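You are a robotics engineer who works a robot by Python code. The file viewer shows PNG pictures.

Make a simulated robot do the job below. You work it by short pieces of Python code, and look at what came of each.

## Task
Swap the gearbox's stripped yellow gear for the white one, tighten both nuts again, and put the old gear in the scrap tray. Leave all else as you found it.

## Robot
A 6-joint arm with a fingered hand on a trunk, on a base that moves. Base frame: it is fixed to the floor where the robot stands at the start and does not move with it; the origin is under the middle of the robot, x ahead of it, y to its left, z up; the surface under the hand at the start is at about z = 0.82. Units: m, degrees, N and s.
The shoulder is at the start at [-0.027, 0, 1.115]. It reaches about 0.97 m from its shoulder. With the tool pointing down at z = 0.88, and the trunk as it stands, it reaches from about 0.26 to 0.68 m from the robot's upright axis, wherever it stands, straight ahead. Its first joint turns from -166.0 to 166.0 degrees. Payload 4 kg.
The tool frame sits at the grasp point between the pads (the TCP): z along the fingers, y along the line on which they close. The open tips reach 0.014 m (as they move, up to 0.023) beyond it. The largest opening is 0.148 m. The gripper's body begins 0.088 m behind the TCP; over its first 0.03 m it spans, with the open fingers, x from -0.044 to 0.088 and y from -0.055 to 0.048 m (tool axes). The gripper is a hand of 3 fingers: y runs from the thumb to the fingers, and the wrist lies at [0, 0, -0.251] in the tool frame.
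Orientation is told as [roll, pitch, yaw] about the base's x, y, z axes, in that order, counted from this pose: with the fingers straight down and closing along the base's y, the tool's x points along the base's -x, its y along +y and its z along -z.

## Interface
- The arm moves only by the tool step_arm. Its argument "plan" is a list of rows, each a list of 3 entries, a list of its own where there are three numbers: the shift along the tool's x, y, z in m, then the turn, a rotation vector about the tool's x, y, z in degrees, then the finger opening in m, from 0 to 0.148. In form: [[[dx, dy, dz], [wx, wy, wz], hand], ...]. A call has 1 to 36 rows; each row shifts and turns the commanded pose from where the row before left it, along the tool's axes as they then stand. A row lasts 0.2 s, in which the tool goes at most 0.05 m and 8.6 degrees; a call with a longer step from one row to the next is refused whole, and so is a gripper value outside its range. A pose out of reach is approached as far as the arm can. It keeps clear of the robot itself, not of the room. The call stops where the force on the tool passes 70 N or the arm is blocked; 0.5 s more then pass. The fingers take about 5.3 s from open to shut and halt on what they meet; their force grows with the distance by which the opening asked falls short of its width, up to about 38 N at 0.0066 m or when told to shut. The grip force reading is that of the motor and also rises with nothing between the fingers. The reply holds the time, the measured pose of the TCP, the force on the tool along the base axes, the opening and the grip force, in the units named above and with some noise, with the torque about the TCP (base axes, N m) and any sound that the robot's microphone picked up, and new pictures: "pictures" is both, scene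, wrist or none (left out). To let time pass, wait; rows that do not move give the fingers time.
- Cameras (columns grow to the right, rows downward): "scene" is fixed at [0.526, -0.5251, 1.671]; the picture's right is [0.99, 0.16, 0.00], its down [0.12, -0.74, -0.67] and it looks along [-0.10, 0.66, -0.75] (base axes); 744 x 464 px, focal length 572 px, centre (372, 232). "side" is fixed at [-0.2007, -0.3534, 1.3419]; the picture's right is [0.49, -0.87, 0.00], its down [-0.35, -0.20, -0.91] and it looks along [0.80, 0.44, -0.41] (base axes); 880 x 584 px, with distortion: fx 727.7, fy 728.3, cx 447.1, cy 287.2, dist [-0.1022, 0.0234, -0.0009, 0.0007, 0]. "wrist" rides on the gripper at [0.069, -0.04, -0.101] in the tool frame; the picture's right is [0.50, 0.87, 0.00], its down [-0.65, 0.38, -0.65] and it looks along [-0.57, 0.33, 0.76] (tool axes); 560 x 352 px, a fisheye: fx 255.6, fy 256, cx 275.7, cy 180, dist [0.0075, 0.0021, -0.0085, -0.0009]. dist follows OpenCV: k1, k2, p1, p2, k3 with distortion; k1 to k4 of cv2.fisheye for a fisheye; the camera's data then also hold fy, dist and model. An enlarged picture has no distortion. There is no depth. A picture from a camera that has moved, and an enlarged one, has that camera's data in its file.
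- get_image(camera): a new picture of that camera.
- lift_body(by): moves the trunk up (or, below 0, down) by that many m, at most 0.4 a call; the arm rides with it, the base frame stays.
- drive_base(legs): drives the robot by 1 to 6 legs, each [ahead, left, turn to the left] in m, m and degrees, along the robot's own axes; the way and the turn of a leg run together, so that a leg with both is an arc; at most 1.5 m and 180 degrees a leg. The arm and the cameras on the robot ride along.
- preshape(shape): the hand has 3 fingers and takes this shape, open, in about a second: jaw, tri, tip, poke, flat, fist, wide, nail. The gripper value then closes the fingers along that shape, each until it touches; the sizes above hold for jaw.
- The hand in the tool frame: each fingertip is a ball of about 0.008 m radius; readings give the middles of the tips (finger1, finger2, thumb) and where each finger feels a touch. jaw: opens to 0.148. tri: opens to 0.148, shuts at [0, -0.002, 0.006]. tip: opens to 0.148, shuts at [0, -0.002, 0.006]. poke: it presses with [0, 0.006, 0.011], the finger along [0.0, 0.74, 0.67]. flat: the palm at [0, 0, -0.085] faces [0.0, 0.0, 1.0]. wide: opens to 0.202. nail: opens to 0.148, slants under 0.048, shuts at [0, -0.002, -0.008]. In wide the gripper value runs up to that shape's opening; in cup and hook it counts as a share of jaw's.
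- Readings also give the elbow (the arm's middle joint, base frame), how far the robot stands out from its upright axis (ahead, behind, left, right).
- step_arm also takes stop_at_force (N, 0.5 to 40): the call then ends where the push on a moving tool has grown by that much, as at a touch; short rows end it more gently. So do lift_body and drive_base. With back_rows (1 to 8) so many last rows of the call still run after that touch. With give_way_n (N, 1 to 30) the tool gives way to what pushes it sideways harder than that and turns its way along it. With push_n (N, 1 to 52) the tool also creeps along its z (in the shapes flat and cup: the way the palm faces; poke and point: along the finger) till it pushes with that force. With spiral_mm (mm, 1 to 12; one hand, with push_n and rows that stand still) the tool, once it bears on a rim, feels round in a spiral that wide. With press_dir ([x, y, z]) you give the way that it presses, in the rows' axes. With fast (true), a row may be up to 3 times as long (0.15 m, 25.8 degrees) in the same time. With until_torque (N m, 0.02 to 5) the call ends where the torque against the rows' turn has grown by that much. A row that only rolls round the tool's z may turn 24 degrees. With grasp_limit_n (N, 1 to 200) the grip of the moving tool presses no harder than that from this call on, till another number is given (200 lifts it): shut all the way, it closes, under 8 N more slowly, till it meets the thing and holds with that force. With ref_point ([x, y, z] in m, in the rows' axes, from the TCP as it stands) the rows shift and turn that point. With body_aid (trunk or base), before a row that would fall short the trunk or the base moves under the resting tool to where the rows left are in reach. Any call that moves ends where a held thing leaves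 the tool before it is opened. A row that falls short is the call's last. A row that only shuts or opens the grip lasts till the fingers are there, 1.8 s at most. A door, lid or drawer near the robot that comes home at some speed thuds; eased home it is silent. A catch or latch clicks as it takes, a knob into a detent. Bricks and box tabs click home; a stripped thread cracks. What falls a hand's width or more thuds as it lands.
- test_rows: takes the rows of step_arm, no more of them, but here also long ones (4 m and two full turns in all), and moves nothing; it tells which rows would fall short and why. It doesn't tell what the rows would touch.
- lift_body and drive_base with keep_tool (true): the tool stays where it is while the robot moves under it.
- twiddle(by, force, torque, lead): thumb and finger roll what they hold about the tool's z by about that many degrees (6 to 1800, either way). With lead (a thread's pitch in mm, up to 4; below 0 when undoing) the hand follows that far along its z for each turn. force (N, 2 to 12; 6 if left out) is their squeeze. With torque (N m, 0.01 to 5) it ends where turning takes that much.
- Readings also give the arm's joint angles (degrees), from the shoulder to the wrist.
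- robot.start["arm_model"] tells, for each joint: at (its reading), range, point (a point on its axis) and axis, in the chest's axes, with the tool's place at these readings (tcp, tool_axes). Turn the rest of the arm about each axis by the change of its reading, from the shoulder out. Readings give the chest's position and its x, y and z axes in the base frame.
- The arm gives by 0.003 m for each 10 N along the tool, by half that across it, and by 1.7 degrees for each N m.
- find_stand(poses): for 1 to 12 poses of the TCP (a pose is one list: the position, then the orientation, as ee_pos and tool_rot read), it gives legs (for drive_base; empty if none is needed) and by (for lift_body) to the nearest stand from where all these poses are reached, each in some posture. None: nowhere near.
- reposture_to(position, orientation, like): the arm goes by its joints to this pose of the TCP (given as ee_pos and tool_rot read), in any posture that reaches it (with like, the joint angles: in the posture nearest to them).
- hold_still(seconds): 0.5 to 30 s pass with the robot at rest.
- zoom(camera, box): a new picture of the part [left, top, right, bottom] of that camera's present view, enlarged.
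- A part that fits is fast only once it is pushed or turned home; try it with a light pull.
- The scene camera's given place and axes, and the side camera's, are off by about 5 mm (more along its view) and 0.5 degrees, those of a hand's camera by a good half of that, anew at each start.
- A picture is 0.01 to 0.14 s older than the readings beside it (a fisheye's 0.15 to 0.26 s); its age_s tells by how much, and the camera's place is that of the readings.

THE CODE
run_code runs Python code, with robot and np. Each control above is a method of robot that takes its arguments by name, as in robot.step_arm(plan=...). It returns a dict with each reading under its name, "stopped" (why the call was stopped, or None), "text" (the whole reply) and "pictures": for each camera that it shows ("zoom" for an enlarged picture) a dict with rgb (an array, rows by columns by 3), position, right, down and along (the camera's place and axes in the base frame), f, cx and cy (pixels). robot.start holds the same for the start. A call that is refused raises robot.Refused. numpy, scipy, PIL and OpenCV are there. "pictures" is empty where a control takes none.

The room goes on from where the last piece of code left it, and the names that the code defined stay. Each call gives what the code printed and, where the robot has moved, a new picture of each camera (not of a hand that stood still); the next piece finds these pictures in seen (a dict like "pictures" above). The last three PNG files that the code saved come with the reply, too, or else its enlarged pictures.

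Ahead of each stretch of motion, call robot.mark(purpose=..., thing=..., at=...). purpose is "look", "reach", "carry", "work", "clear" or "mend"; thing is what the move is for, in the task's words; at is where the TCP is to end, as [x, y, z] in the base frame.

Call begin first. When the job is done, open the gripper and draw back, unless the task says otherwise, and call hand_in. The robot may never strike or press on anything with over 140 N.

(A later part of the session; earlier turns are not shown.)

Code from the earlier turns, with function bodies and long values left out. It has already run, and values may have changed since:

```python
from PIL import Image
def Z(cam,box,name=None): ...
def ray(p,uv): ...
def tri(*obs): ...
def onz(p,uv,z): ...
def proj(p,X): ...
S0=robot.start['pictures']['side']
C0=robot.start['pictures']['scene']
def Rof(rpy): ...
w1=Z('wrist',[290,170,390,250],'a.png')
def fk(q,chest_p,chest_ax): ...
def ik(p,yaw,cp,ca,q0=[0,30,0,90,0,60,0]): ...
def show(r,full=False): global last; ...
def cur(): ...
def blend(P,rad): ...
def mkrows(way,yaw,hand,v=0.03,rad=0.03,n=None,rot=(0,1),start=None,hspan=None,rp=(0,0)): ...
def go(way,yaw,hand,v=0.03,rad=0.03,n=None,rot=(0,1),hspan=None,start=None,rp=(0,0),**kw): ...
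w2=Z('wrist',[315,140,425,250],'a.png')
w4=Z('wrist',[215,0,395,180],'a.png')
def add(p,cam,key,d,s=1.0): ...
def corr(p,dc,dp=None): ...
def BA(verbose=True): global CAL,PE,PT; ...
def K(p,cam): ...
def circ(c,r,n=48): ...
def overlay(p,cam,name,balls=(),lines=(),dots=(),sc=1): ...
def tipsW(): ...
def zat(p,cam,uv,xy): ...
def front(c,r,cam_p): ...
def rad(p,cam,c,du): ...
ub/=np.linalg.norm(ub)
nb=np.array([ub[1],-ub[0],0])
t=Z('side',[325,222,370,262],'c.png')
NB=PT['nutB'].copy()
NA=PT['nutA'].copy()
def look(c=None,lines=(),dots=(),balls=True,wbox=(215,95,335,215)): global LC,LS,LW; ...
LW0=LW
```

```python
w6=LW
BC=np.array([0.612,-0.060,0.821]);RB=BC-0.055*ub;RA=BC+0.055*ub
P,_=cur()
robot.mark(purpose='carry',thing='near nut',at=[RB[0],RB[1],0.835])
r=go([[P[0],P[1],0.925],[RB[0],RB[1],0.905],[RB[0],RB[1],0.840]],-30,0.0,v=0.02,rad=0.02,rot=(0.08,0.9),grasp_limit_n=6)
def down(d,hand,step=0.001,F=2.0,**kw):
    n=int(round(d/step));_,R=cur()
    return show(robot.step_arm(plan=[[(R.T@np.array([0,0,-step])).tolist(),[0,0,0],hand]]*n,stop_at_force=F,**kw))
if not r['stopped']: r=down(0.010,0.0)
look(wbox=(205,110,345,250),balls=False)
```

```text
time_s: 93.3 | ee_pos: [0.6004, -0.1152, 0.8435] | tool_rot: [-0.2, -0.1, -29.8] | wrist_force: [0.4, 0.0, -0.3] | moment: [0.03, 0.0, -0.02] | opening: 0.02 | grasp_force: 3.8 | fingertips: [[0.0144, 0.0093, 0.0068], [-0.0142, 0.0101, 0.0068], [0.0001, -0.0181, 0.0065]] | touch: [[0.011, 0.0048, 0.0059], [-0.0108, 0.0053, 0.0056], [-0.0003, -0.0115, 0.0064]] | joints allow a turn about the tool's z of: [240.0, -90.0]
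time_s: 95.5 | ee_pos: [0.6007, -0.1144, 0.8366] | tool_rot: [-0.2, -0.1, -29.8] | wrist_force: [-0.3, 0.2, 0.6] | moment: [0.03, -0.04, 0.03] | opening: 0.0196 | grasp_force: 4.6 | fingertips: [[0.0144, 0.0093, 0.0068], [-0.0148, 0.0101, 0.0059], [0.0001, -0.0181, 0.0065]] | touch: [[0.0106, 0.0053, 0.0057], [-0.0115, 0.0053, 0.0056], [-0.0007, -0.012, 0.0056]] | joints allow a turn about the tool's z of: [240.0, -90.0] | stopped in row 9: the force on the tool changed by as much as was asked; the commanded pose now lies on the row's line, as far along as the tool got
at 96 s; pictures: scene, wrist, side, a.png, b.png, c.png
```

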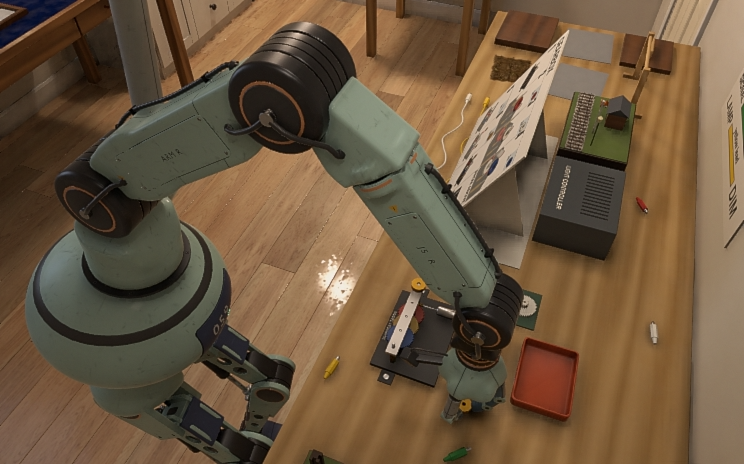

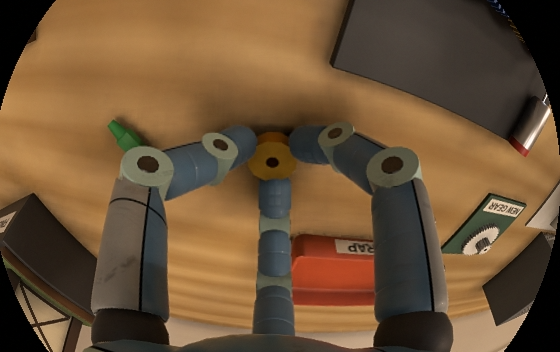

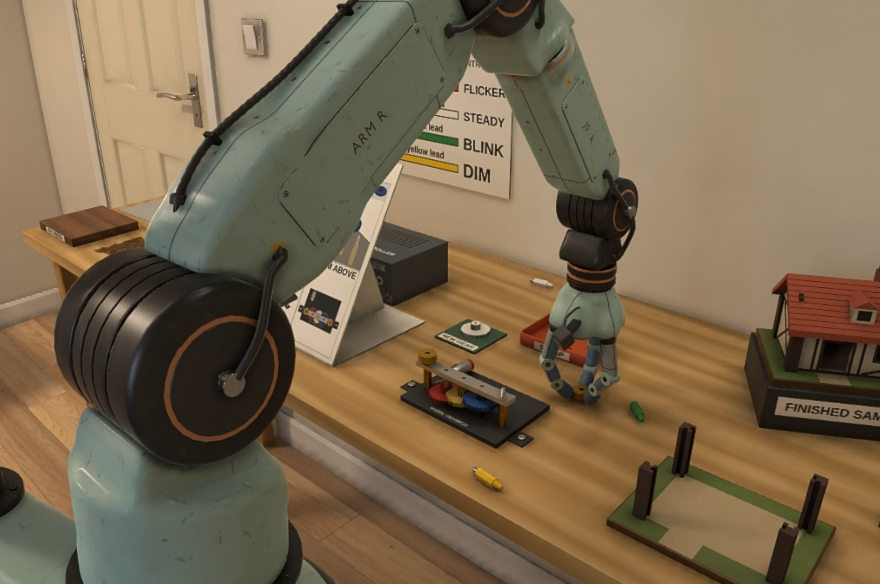

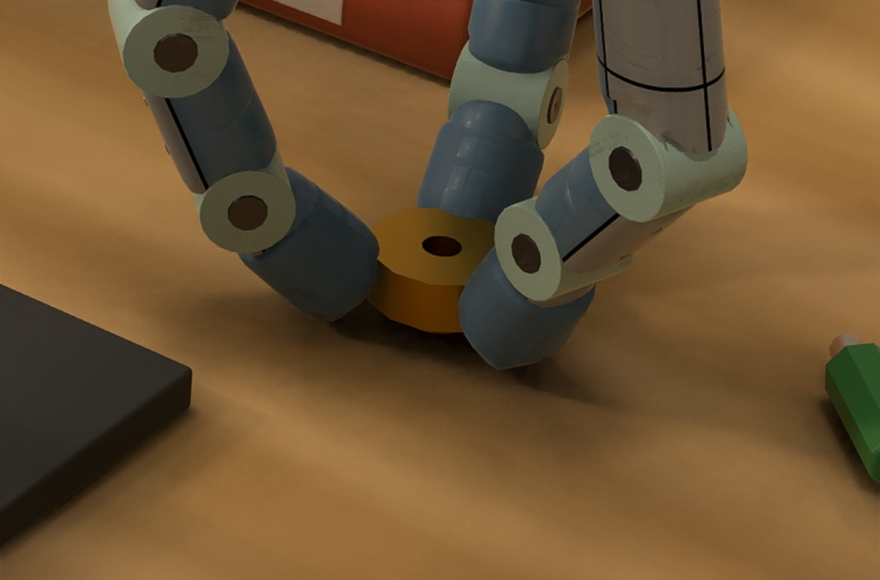

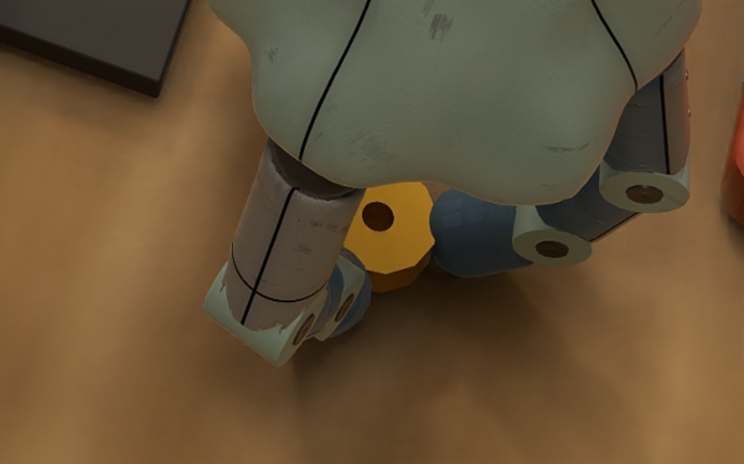

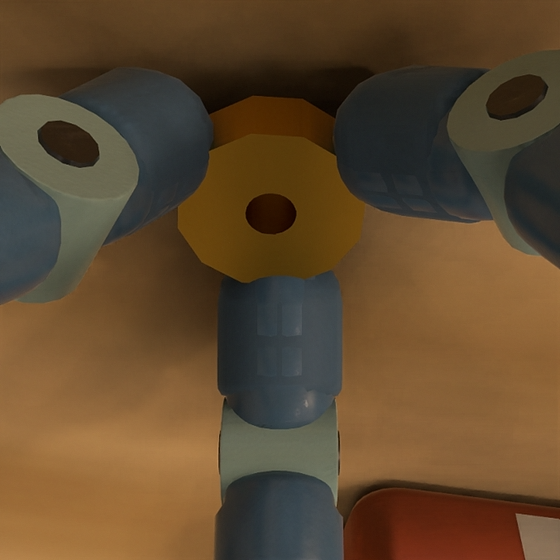

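```python
def T2(us,uc,uw=None):
    o=[(K(LS,'side'),us),(K(LC,'scene'),uc)]
    if uw: o.append((K(LW,'wrist'),uw))
    return tri(*o)
print(T2((442,246),(378,216)),T2((442,246),(378,216),(271,213.5)))
sb=Z('side',[465,365,545,418],'a.png')
```

```text
(array([ 0.6002, -0.1144,  0.8338]), [0.05, 0.05]) (array([ 0.6007, -0.114 ,  0.8337]), [0.41, 0.59, 0.91])
at 96 s; pictures: a.png
```

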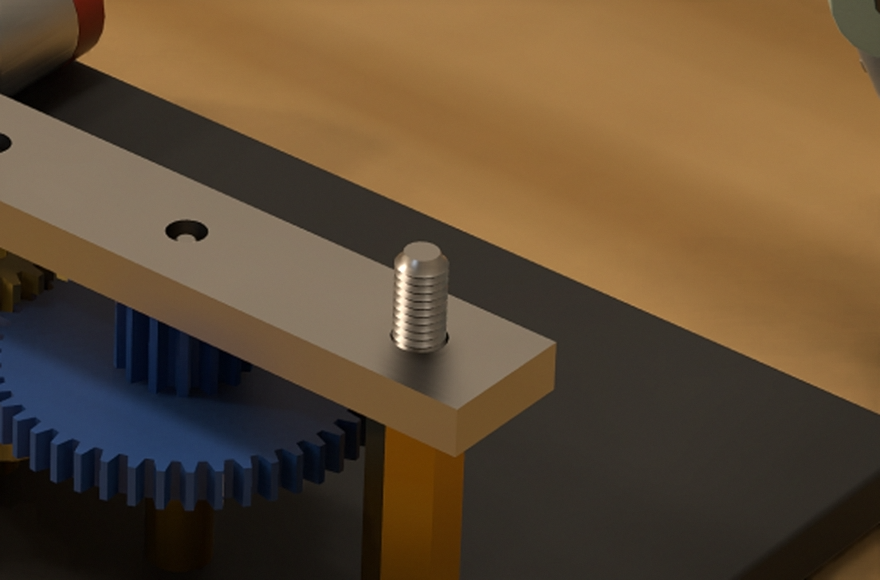

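```python
def grip(h,n=1,**kw): return show(robot.step_arm(plan=[[[0,0,0],[0,0,0],h]]*n,**kw))
P,_=cur();PB_rest=P.copy()
robot.mark(purpose='clear',thing='near nut',at=[P[0],P[1],P[2]])
r=grip(0.034)
robot.mark(purpose='reach',thing='far nut',at=[NA[0],NA[1],0.888])
r=go([[P[0],P[1],0.90],[NA[0],NA[1],0.93],[NA[0],NA[1],0.8885]],-92,0.034,v=0.025,rad=0.025,rot=(0.1,0.9))
look(wbox=(205,110,345,250))
```

```text
time_s: 96.5 | ee_pos: [0.6009, -0.1143, 0.8364] | tool_rot: [-0.2, -0.1, -29.8] | wrist_force: [-0.5, 0.0, -0.5] | mean force: [-0.34, 0.01, 0.33] | moment: [-0.01, 0.01, 0.0] | opening: 0.033 | grasp_force: 0.1 | fingertips: [[0.0208, 0.0131, 0.0064], [-0.022, 0.0132, 0.0063], [-0.0003, -0.025, 0.0057]] | joints allow a turn about the tool's z of: [240.0, -90.0]
time_s: 100.5 | ee_pos: [0.5057, 0.0654, 0.8885] | tool_rot: [0.0, 0.1, -91.9] | wrist_force: [-1.2, -1.1, 0.0] | moment: [0.01, 0.02, -0.02] | opening: 0.0329 | grasp_force: 0.1 | fingertips: [[0.0208, 0.0131, 0.0064], [-0.022, 0.0132, 0.0063], [-0.0003, -0.025, 0.0057]] | joints allow a turn about the tool's z of: [160.0, -180.0]
at 100 s; pictures: scene, wrist, side, a.png, b.png, c.png
```

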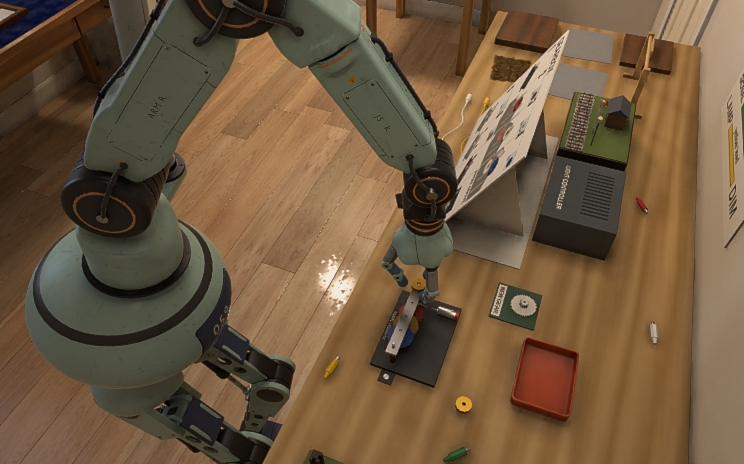

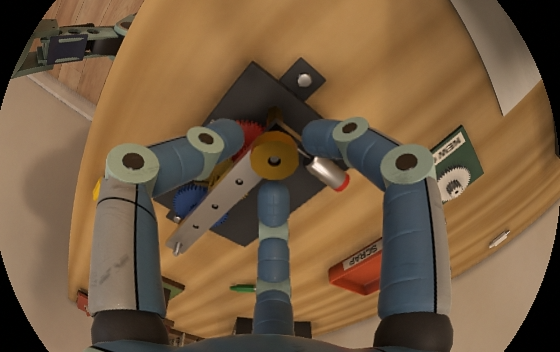

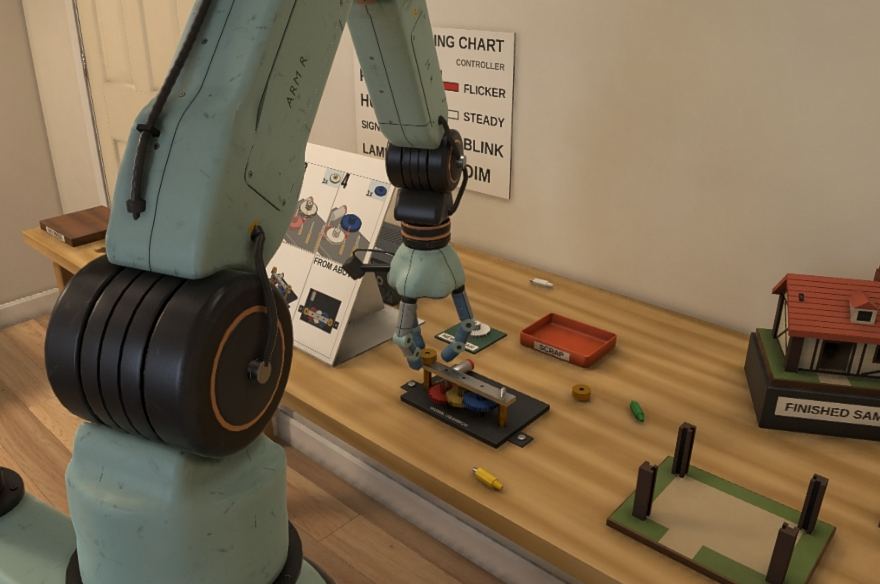

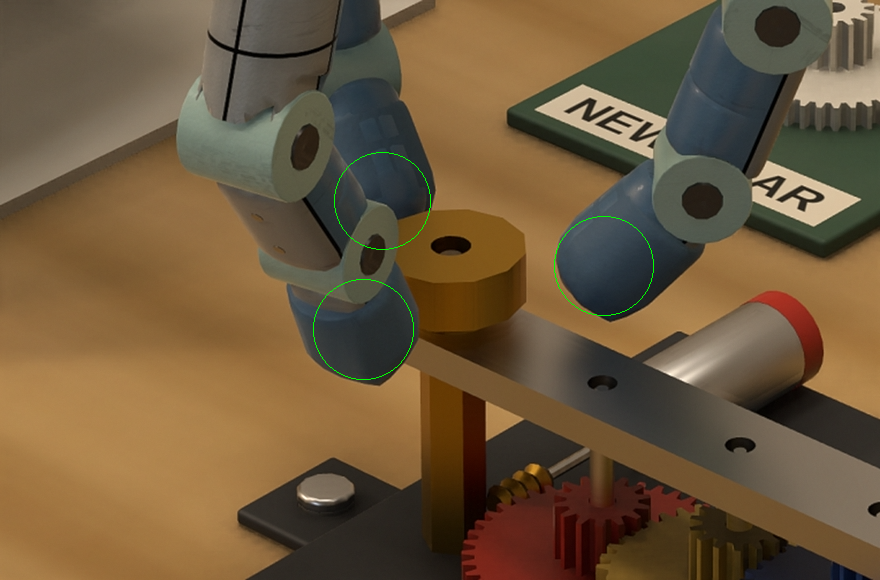

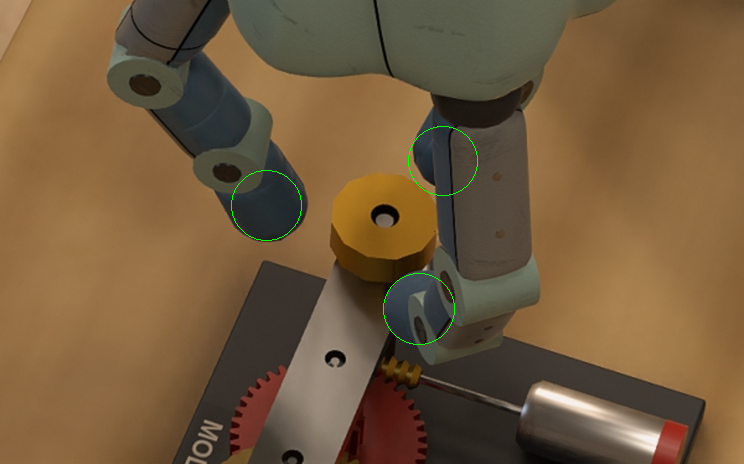

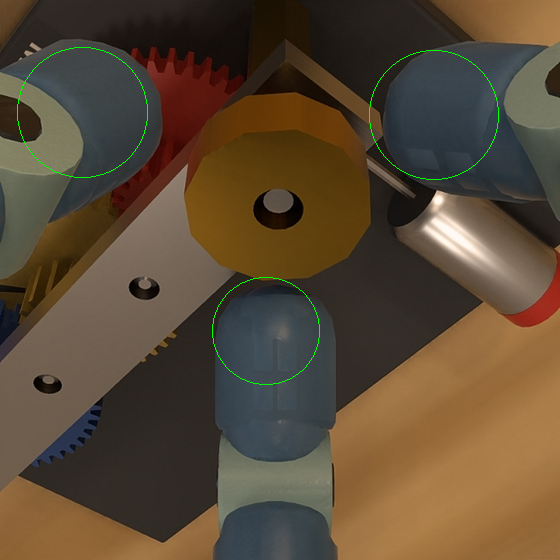

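```python
robot.mark(purpose='work',thing='far nut',at=[NA[0],NA[1],0.894])
r=show(robot.twiddle(by=-576,force=10,lead=-1.2))
look(c=NA-[0,0,0.004],wbox=(205,110,345,250),dots=[NA+[0,0,k*0.002] for k in range(4)],balls=False)
```

```text
time_s: 142.7 | ee_pos: [0.5061, 0.0651, 0.889] | tool_rot: [-0.5, 0.3, -56.4] | wrist_force: [-0.7, 0.5, 0.0] | mean force: [0.01, -0.33, 0.04] | moment: [0.01, -0.05, -0.03] | opening: 0.0262 | grasp_force: 0.0 | fingertips: [[0.0175, 0.011, 0.0066], [-0.0184, 0.0114, 0.0057], [0.0, -0.021, 0.0053]] | fingers rolled: -576.0 | strokes: 5
at 143 s; pictures: scene, wrist, side, a.png, b.png, c.png
```

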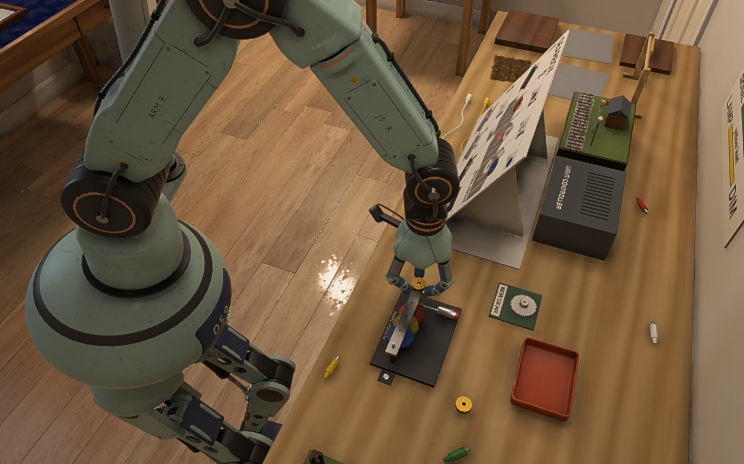

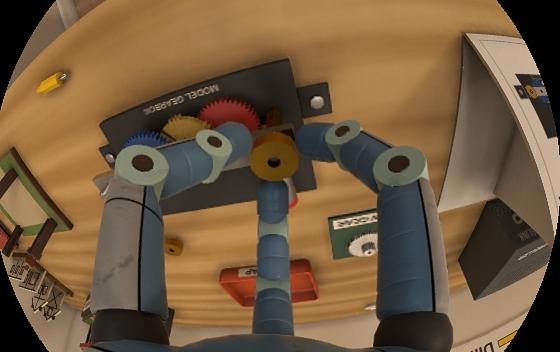

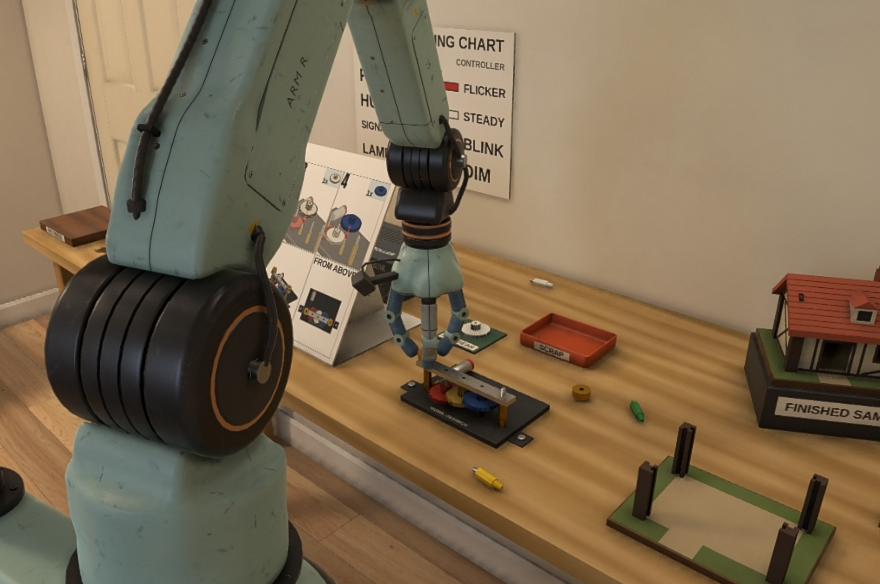

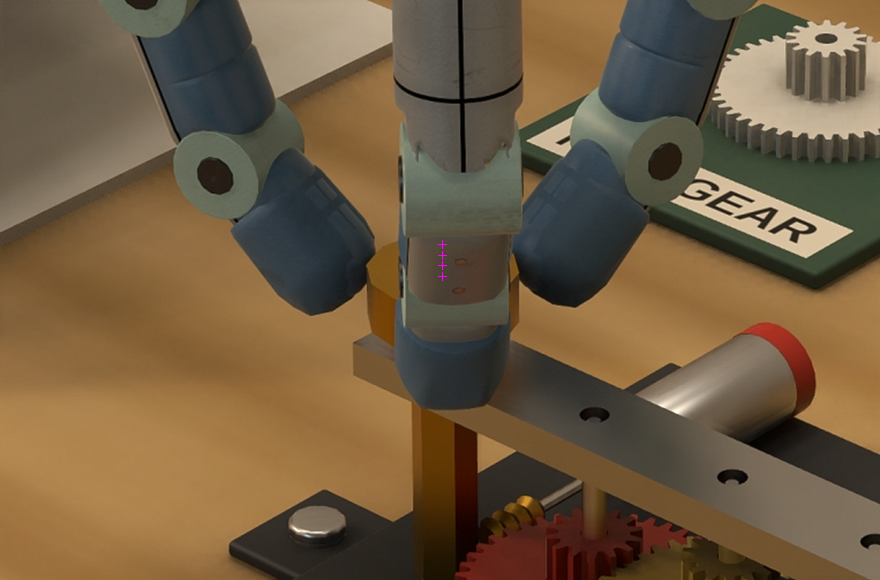

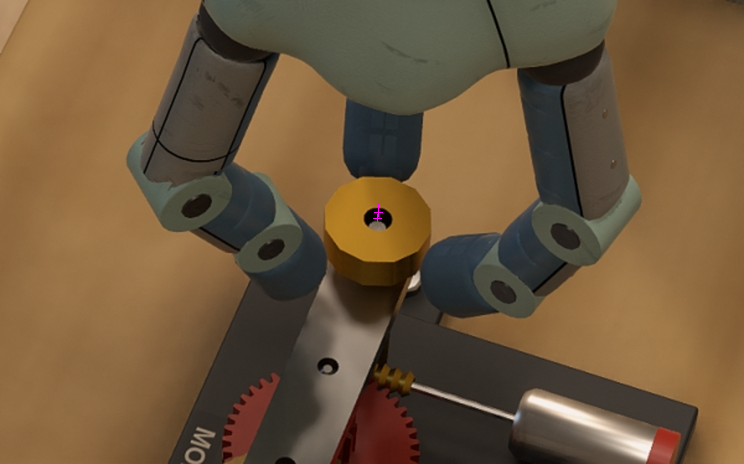

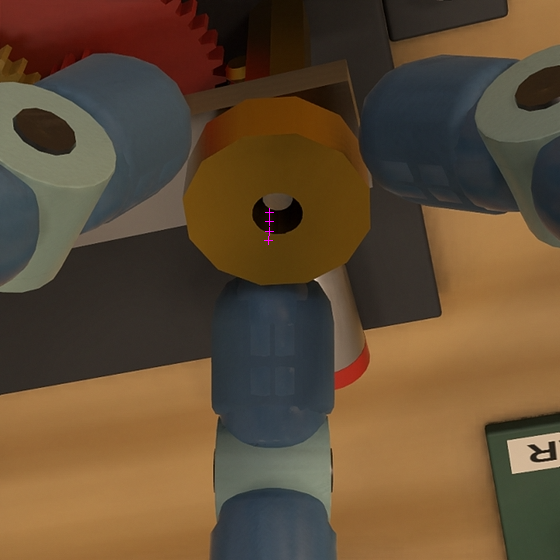

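```python
print('rise',zat(LC,'scene',(378,218.5),NA)-NA[2])
r=show(robot.twiddle(by=-1800,force=6,lead=-1.0))
look(c=NA-[0,0,0.004],wbox=(205,110,345,250),dots=[NA+[0,0,k*0.002] for k in range(6)],balls=False)
```

```text
rise 0.0018321799314416909
time_s: 183.3 | ee_pos: [0.507, 0.0667, 0.8966] | tool_rot: [0.8, 0.4, 73.7] | wrist_force: [0.9, 0.2, 0.1] | moment: [-0.04, 0.02, 0.01] | opening: 0.0201 | grasp_force: 4.7 | fingertips: [[0.0151, 0.0089, 0.0059], [-0.0162, 0.0091, 0.0064], [0.0004, -0.0184, 0.0066]] | touch: [[0.0111, 0.0049, 0.006], [-0.0107, 0.0064, 0.0063], [0.0007, -0.0124, 0.0062]] | fingers rolled: -670.0 | strokes: 5 | stopped: it has come off its thread and is still held
at 183 s; pictures: scene, wrist, side, a.png, b.png, c.png
```

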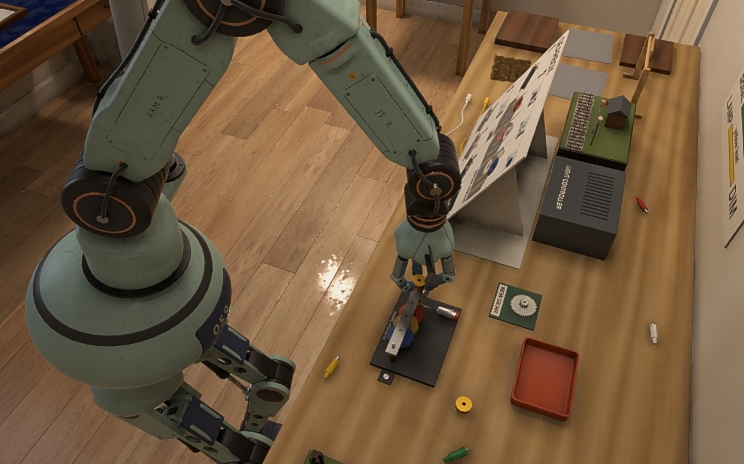

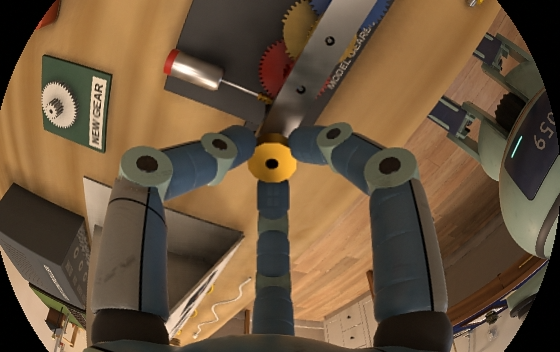

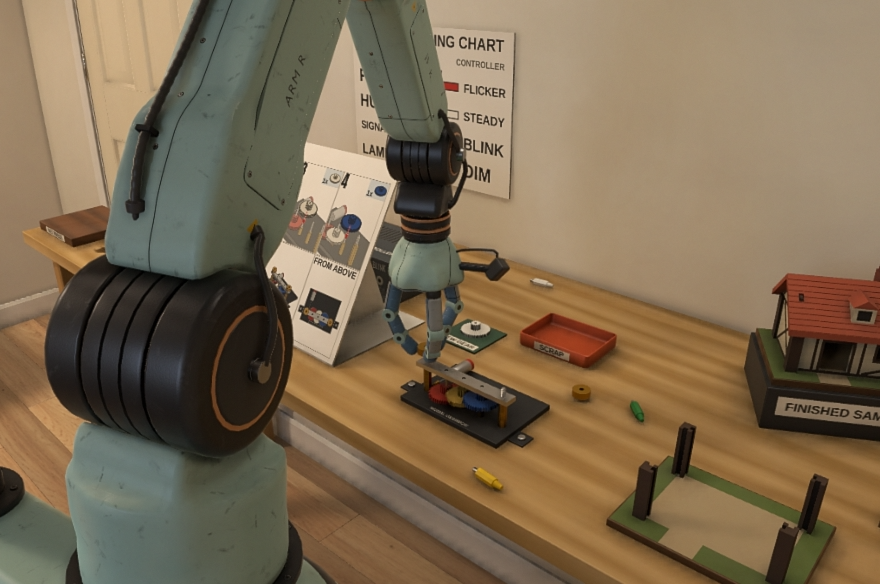

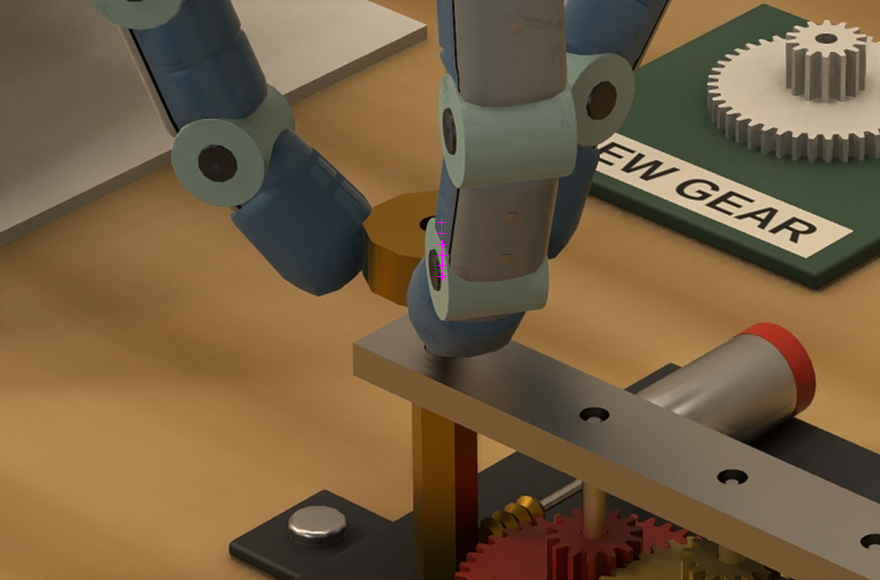

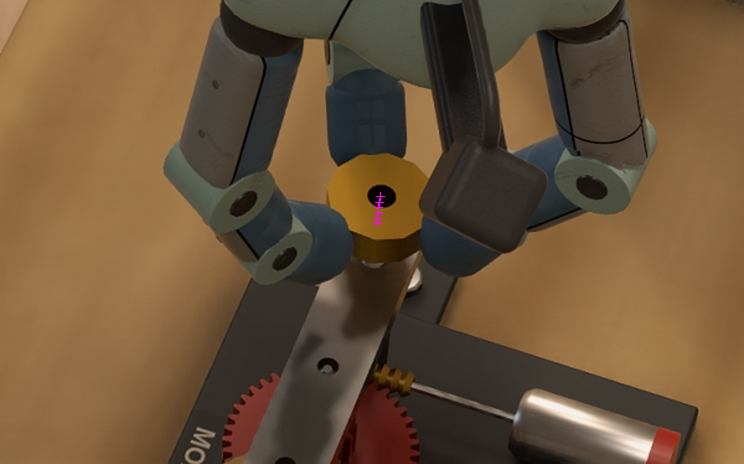

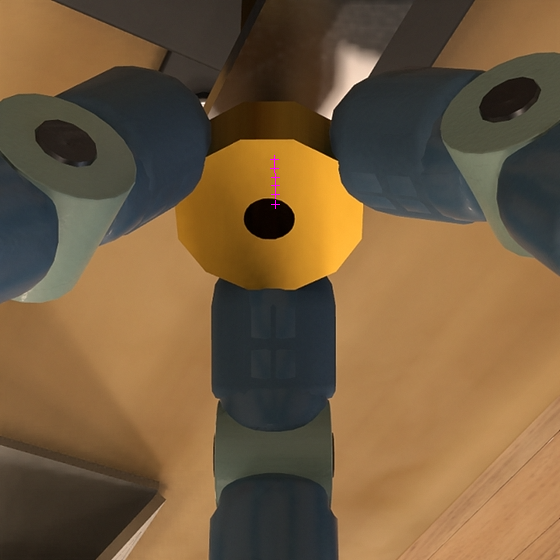

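```python
P,_=cur()
robot.mark(purpose='carry',thing='far nut',at=[RA[0],RA[1],0.836])
r=go([[P[0],P[1],0.93],[RA[0],RA[1],0.905],[RA[0],RA[1],0.841]],-20,0.0,v=0.02,rad=0.02,rot=(0.08,0.9),grasp_limit_n=6)
if not r['stopped']: r=down(0.012,0.0)
look(wbox=(205,110,345,250),balls=False)
```

```text
time_s: 187.7 | ee_pos: [0.6245, -0.0059, 0.8393] | tool_rot: [0.3, -0.3, -19.7] | wrist_force: [0.3, 0.6, 0.3] | moment: [0.0, -0.02, -0.01] | opening: 0.0201 | grasp_force: 4.7 | fingertips: [[0.0151, 0.0089, 0.0059], [-0.0162, 0.0091, 0.0064], [0.0004, -0.0184, 0.0066]] | touch: [[0.01, 0.0057, 0.0054], [-0.0116, 0.0059, 0.0058], [0.0008, -0.0119, 0.0059]] | joints allow a turn about the tool's z of: [240.0, -100.0]
time_s: 189.5 | ee_pos: [0.6245, -0.0068, 0.8351] | tool_rot: [-0.1, 0.1, -19.7] | wrist_force: [-0.3, -0.1, 0.7] | moment: [-0.03, 0.02, 0.02] | opening: 0.0194 | grasp_force: 5.0 | fingertips: [[0.0133, 0.0091, 0.0064], [-0.0162, 0.0091, 0.0064], [0.0004, -0.0184, 0.0066]] | touch: [[0.0098, 0.0049, 0.0059], [-0.0123, 0.0056, 0.0071], [0.0011, -0.0122, 0.0061]] | joints allow a turn about the tool's z of: [240.0, -100.0] | stopped in row 7: the force on the tool changed by as much as was asked; the commanded pose now lies on the row's line, as far along as the tool got
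at 189 s; pictures: scene, wrist, side, a.png, b.png, c.png
```

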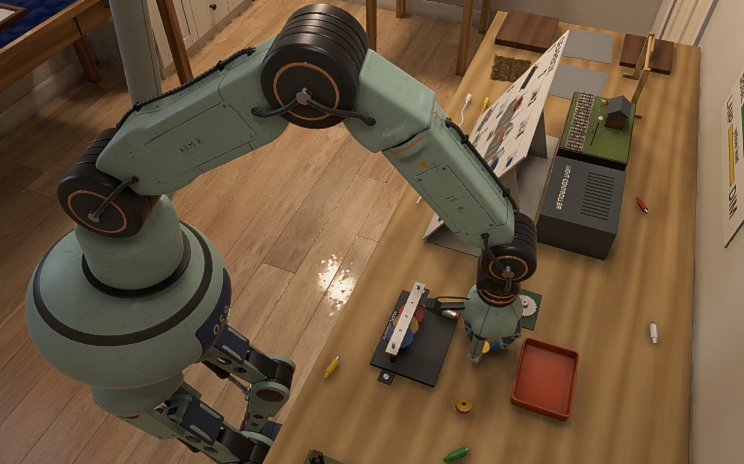

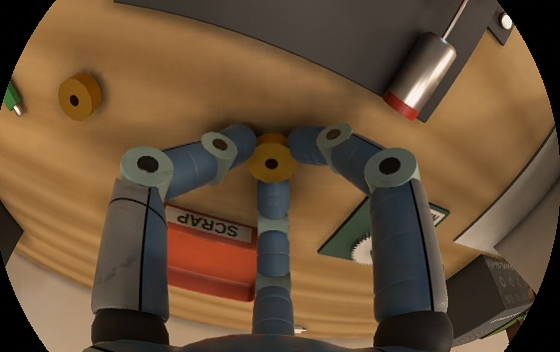

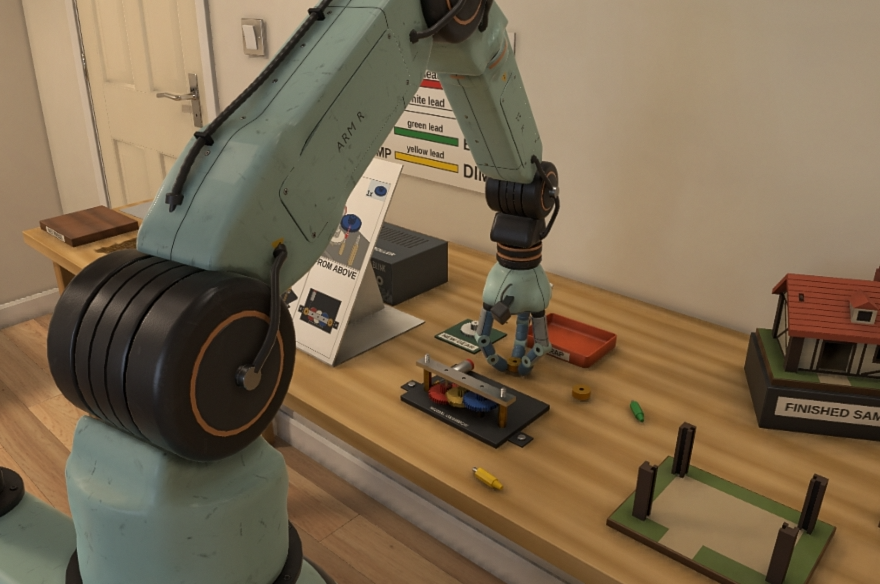

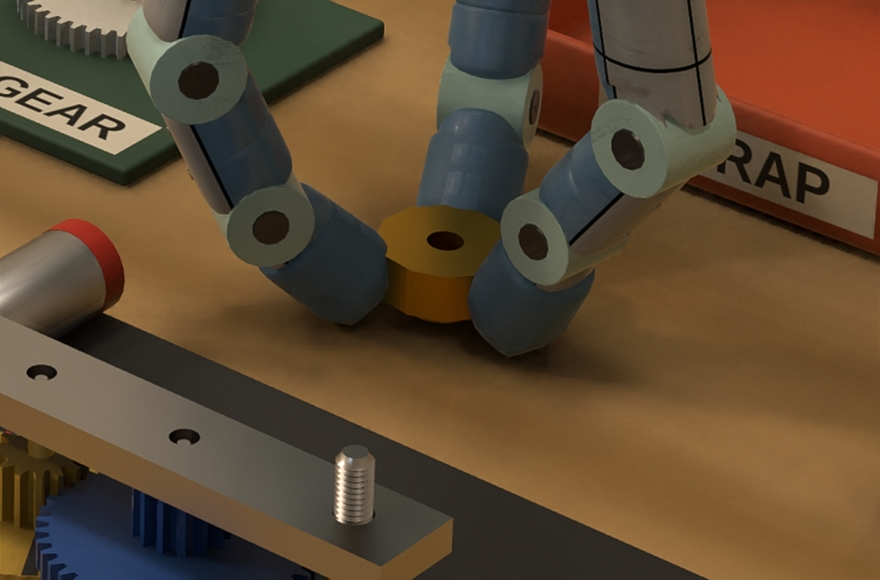

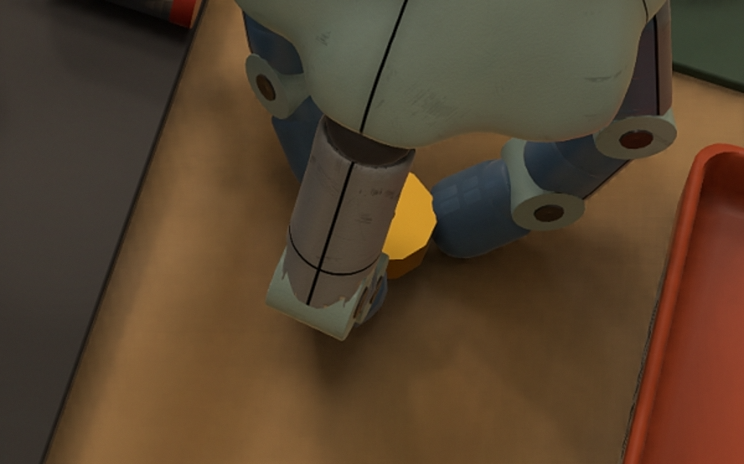

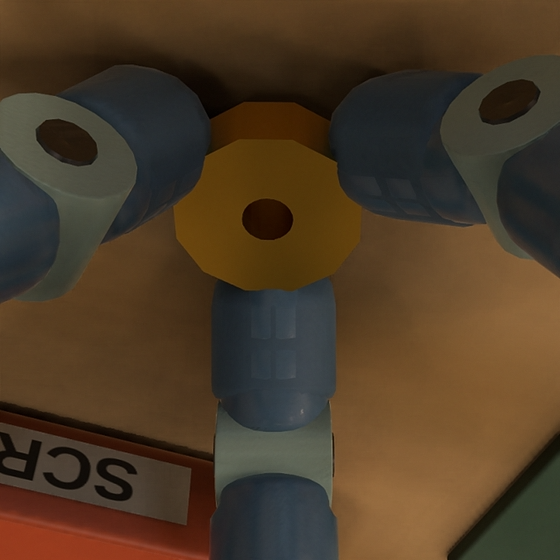

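```python
P,_=cur();PA_rest=P.copy()
robot.mark(purpose='clear',thing='far nut',at=[P[0],P[1],P[2]])
r=grip(0.032)
H2=PT['h2'].copy();H1=PT['h1'].copy();H3=PT['h3'].copy()
G=H2+0.0049*nb;G[2]=0.8752
robot.mark(purpose='reach',thing='gearbox top bar',at=G.tolist())
r=go([[P[0],P[1],0.895],[G[0],G[1],0.925],G],-102.5,0.05,v=0.025,rad=0.025,rot=(0.1,0.85),hspan=(0.2,0.032))
def barl(c,u,z): 
    n=np.array([u[1],-u[0],0]);return [np.r_[(c+a*0.074*u+b*0.0087*n)[:2],z] for a,b in((1,1),(1,-1),(-1,-1),(-1,1),(1,1))]
look(wbox=(175,70,375,270),dots=[H1,H2,H3])
```

```text
time_s: 190.8 | ee_pos: [0.6242, -0.0067, 0.8352] | tool_rot: [-0.1, 0.1, -19.7] | wrist_force: [1.2, -0.3, 1.0] | mean force: [-0.23, -0.05, 0.63] | moment: [-0.02, -0.03, 0.0] | opening: 0.0321 | grasp_force: 0.1 | fingertips: [[0.0211, 0.0121, 0.0066], [-0.0216, 0.0131, 0.0062], [-0.0006, -0.0243, 0.0058]] | joints allow a turn about the tool's z of: [240.0, -100.0]
time_s: 195.1 | ee_pos: [0.4989, 0.005, 0.8758] | tool_rot: [0.3, 0.2, -102.7] | wrist_force: [-0.4, 0.3, 0.2] | moment: [-0.01, 0.0, 0.0] | opening: 0.0495 | grasp_force: 0.0 | fingertips: [[0.0284, 0.0169, 0.0064], [-0.0287, 0.017, 0.0058], [-0.0005, -0.0329, 0.0059]] | joints allow a turn about the tool's z of: [160.0, -180.0]
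at 195 s; pictures: scene, wrist, side, a.png, b.png, c.png
```

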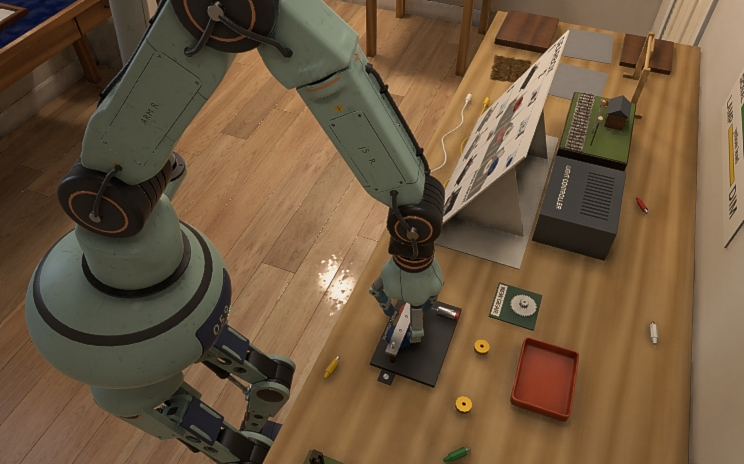

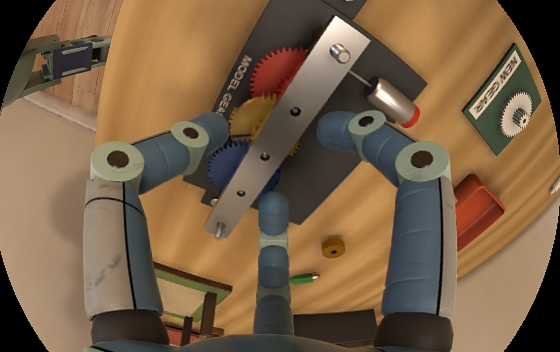

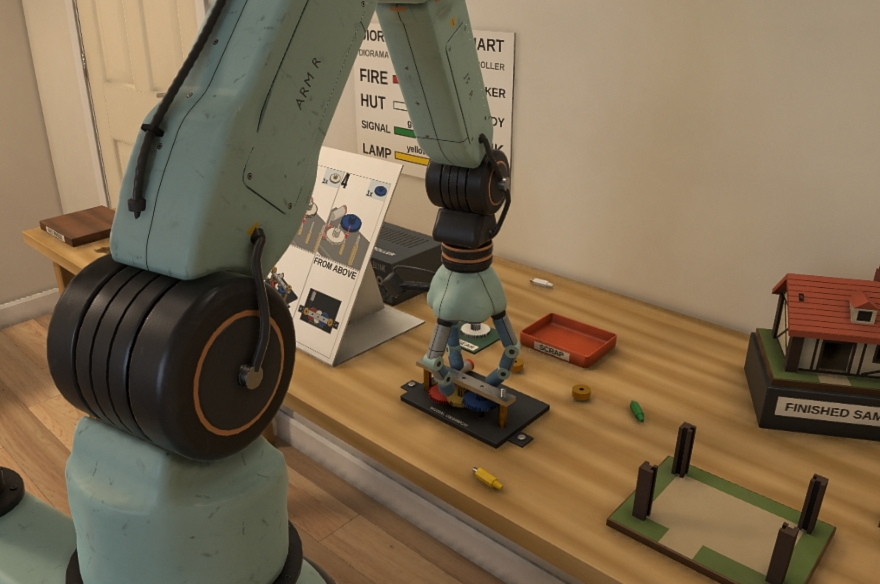

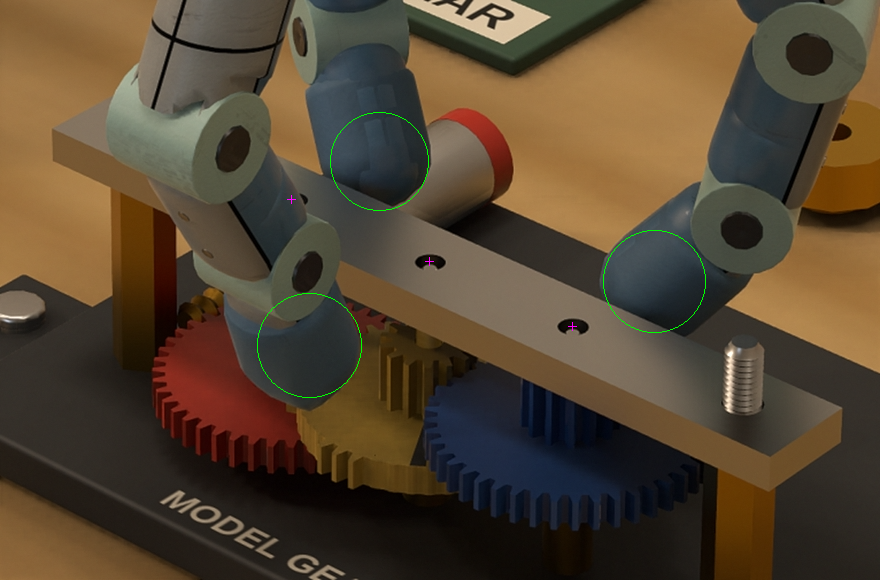

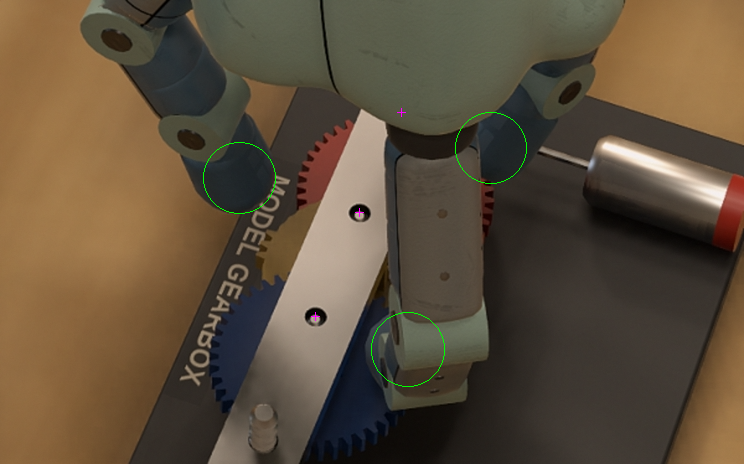

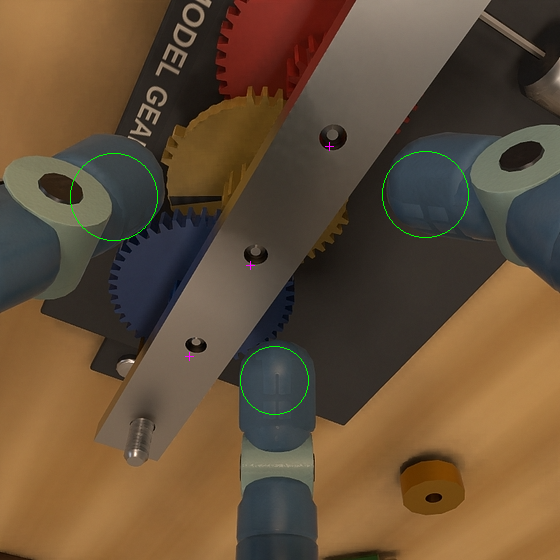

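```python
for p in (w1,w2,w4,LW0,w6,LW):
    P,Rt=p['tool'];Rc=np.array([p['right'],p['down'],p['along']]).T
    print(Rt.T@(p['position']-P),(Rt.T@Rc).T.ravel())
for i in range(3):
    q=Z('wrist',[175,70,375,270]);print(q['position'],q['along'],q['right'])
w7=LW;s7=LS;c7=LC
w7b=Z('wrist',[270,10,430,170],'a.png');w7b['tool']=cur()
w7c=Z('wrist',[190,140,350,280],'b.png');w7c['tool']=cur()
sA=Z('side',[395,335,475,388],'c.png')
```

```text
[ 0.0684 -0.039  -0.1028] [ 0.4986  0.8668 -0.0007 -0.657   0.3773 -0.6527 -0.5655  0.3258  0.7577]
[ 0.0677 -0.0395 -0.1019] [ 0.5021  0.8649 -0.0009 -0.6545  0.3794 -0.654  -0.5653  0.3288  0.7565]
[ 0.0694 -0.0401 -0.1038] [ 0.5013  0.8653  0.0019 -0.6547  0.3806 -0.6532 -0.5658  0.3261  0.7573]
[ 0.0682 -0.0392 -0.1029] [ 0.5019  0.8649 -0.0005 -0.6555  0.3801 -0.6525 -0.5642  0.3279  0.7578]
[ 0.0687 -0.04   -0.1037] [ 0.4977  0.8673 -0.0007 -0.6571  0.3764 -0.6532 -0.5663  0.3256  0.7572]
[ 0.0698 -0.0395 -0.1008] [ 0.4994  0.8664 -0.001  -0.6559  0.3772 -0.6539 -0.5662  0.3272  0.7566]
[0.4751 0.0816 0.9766] [ 0.1992 -0.6226 -0.7568] [0.955  0.2967 0.0073]
[0.4751 0.0816 0.9766] [ 0.1992 -0.6226 -0.7568] [0.955  0.2967 0.0073]
[0.4751 0.0816 0.9766] [ 0.1992 -0.6226 -0.7568] [0.955  0.2967 0.0073]
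at 195 s; pictures: a.png, b.png, c.png
```

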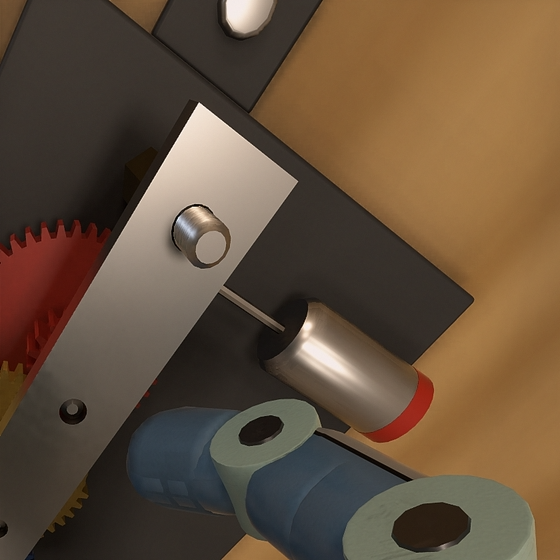

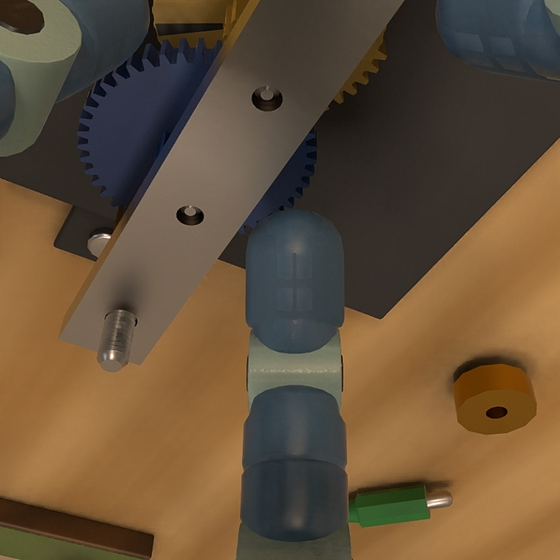

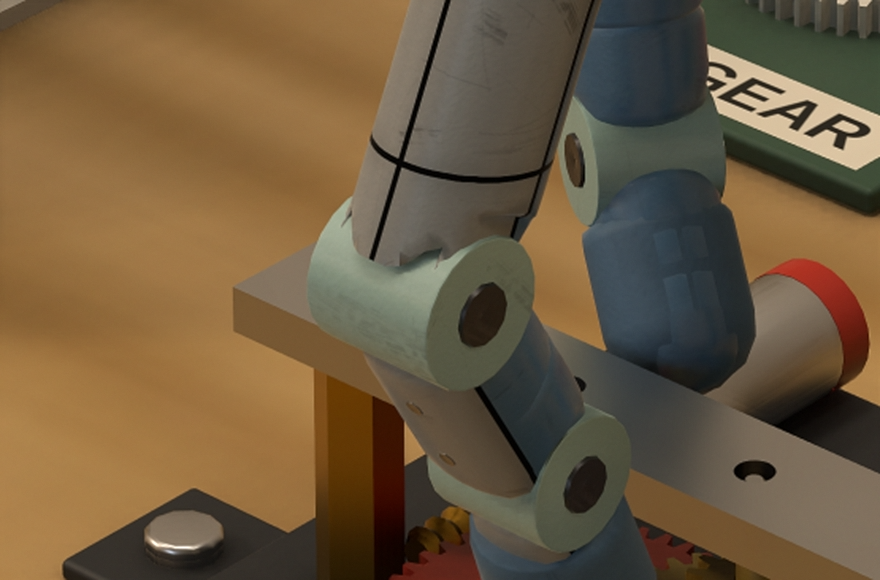

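```python
q=corr(w4,CAL['wrist']);P,Rt=w4['tool']
CAMP=Rt.T@(q['position']-P);CAMR=Rt.T@np.array([q['right'],q['down'],q['along']]).T
print(CAMP)
def K(p,cam):
    if cam!='wrist': return corr(p,CAL[cam])
    P,Rt=p['tool'];Rn=Rt@CAMR;q=dict(p);q.update(position=P+Rt@CAMP,right=Rn[:,0],down=Rn[:,1],along=Rn[:,2]);return q
print([proj(K(w7,'wrist'),h) for h in (H1,H2,H3)],'seen (333,137) (255.5,255) (196,345)')
robot.mark(purpose='reach',thing='gearbox top bar',at=G.tolist())
r=grip(0.0,2,grasp_limit_n=10)
look(wbox=(175,70,375,270),dots=[H1,H2,H3])
```

```text
[ 0.0668 -0.037  -0.0997]
[array([333.4245, 139.2572]), array([255.0945, 256.5765]), array([194.2033, 347.306 ])] seen (333,137) (255.5,255) (196,345)
time_s: 197.9 | ee_pos: [0.4993, 0.0056, 0.8755] | tool_rot: [0.4, 0.2, -102.8] | wrist_force: [1.3, -2.2, -0.4] | mean force: [1.12, -0.88, 0.13] | moment: [0.0, 0.0, -0.02] | opening: 0.0172 | grasp_force: 10.1 | fingertips: [[0.0104, 0.009, 0.0041], [-0.0036, 0.0088, 0.0049], [-0.0002, -0.0202, 0.0056]] | touch: [[0.0084, 0.0026, 0.0037], [-0.0035, 0.0026, 0.0064], [-0.0002, -0.0151, 0.0056]] | joints allow a turn about the tool's z of: [160.0, -180.0]
at 198 s; pictures: scene, wrist, side, a.png, b.png, c.png
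```

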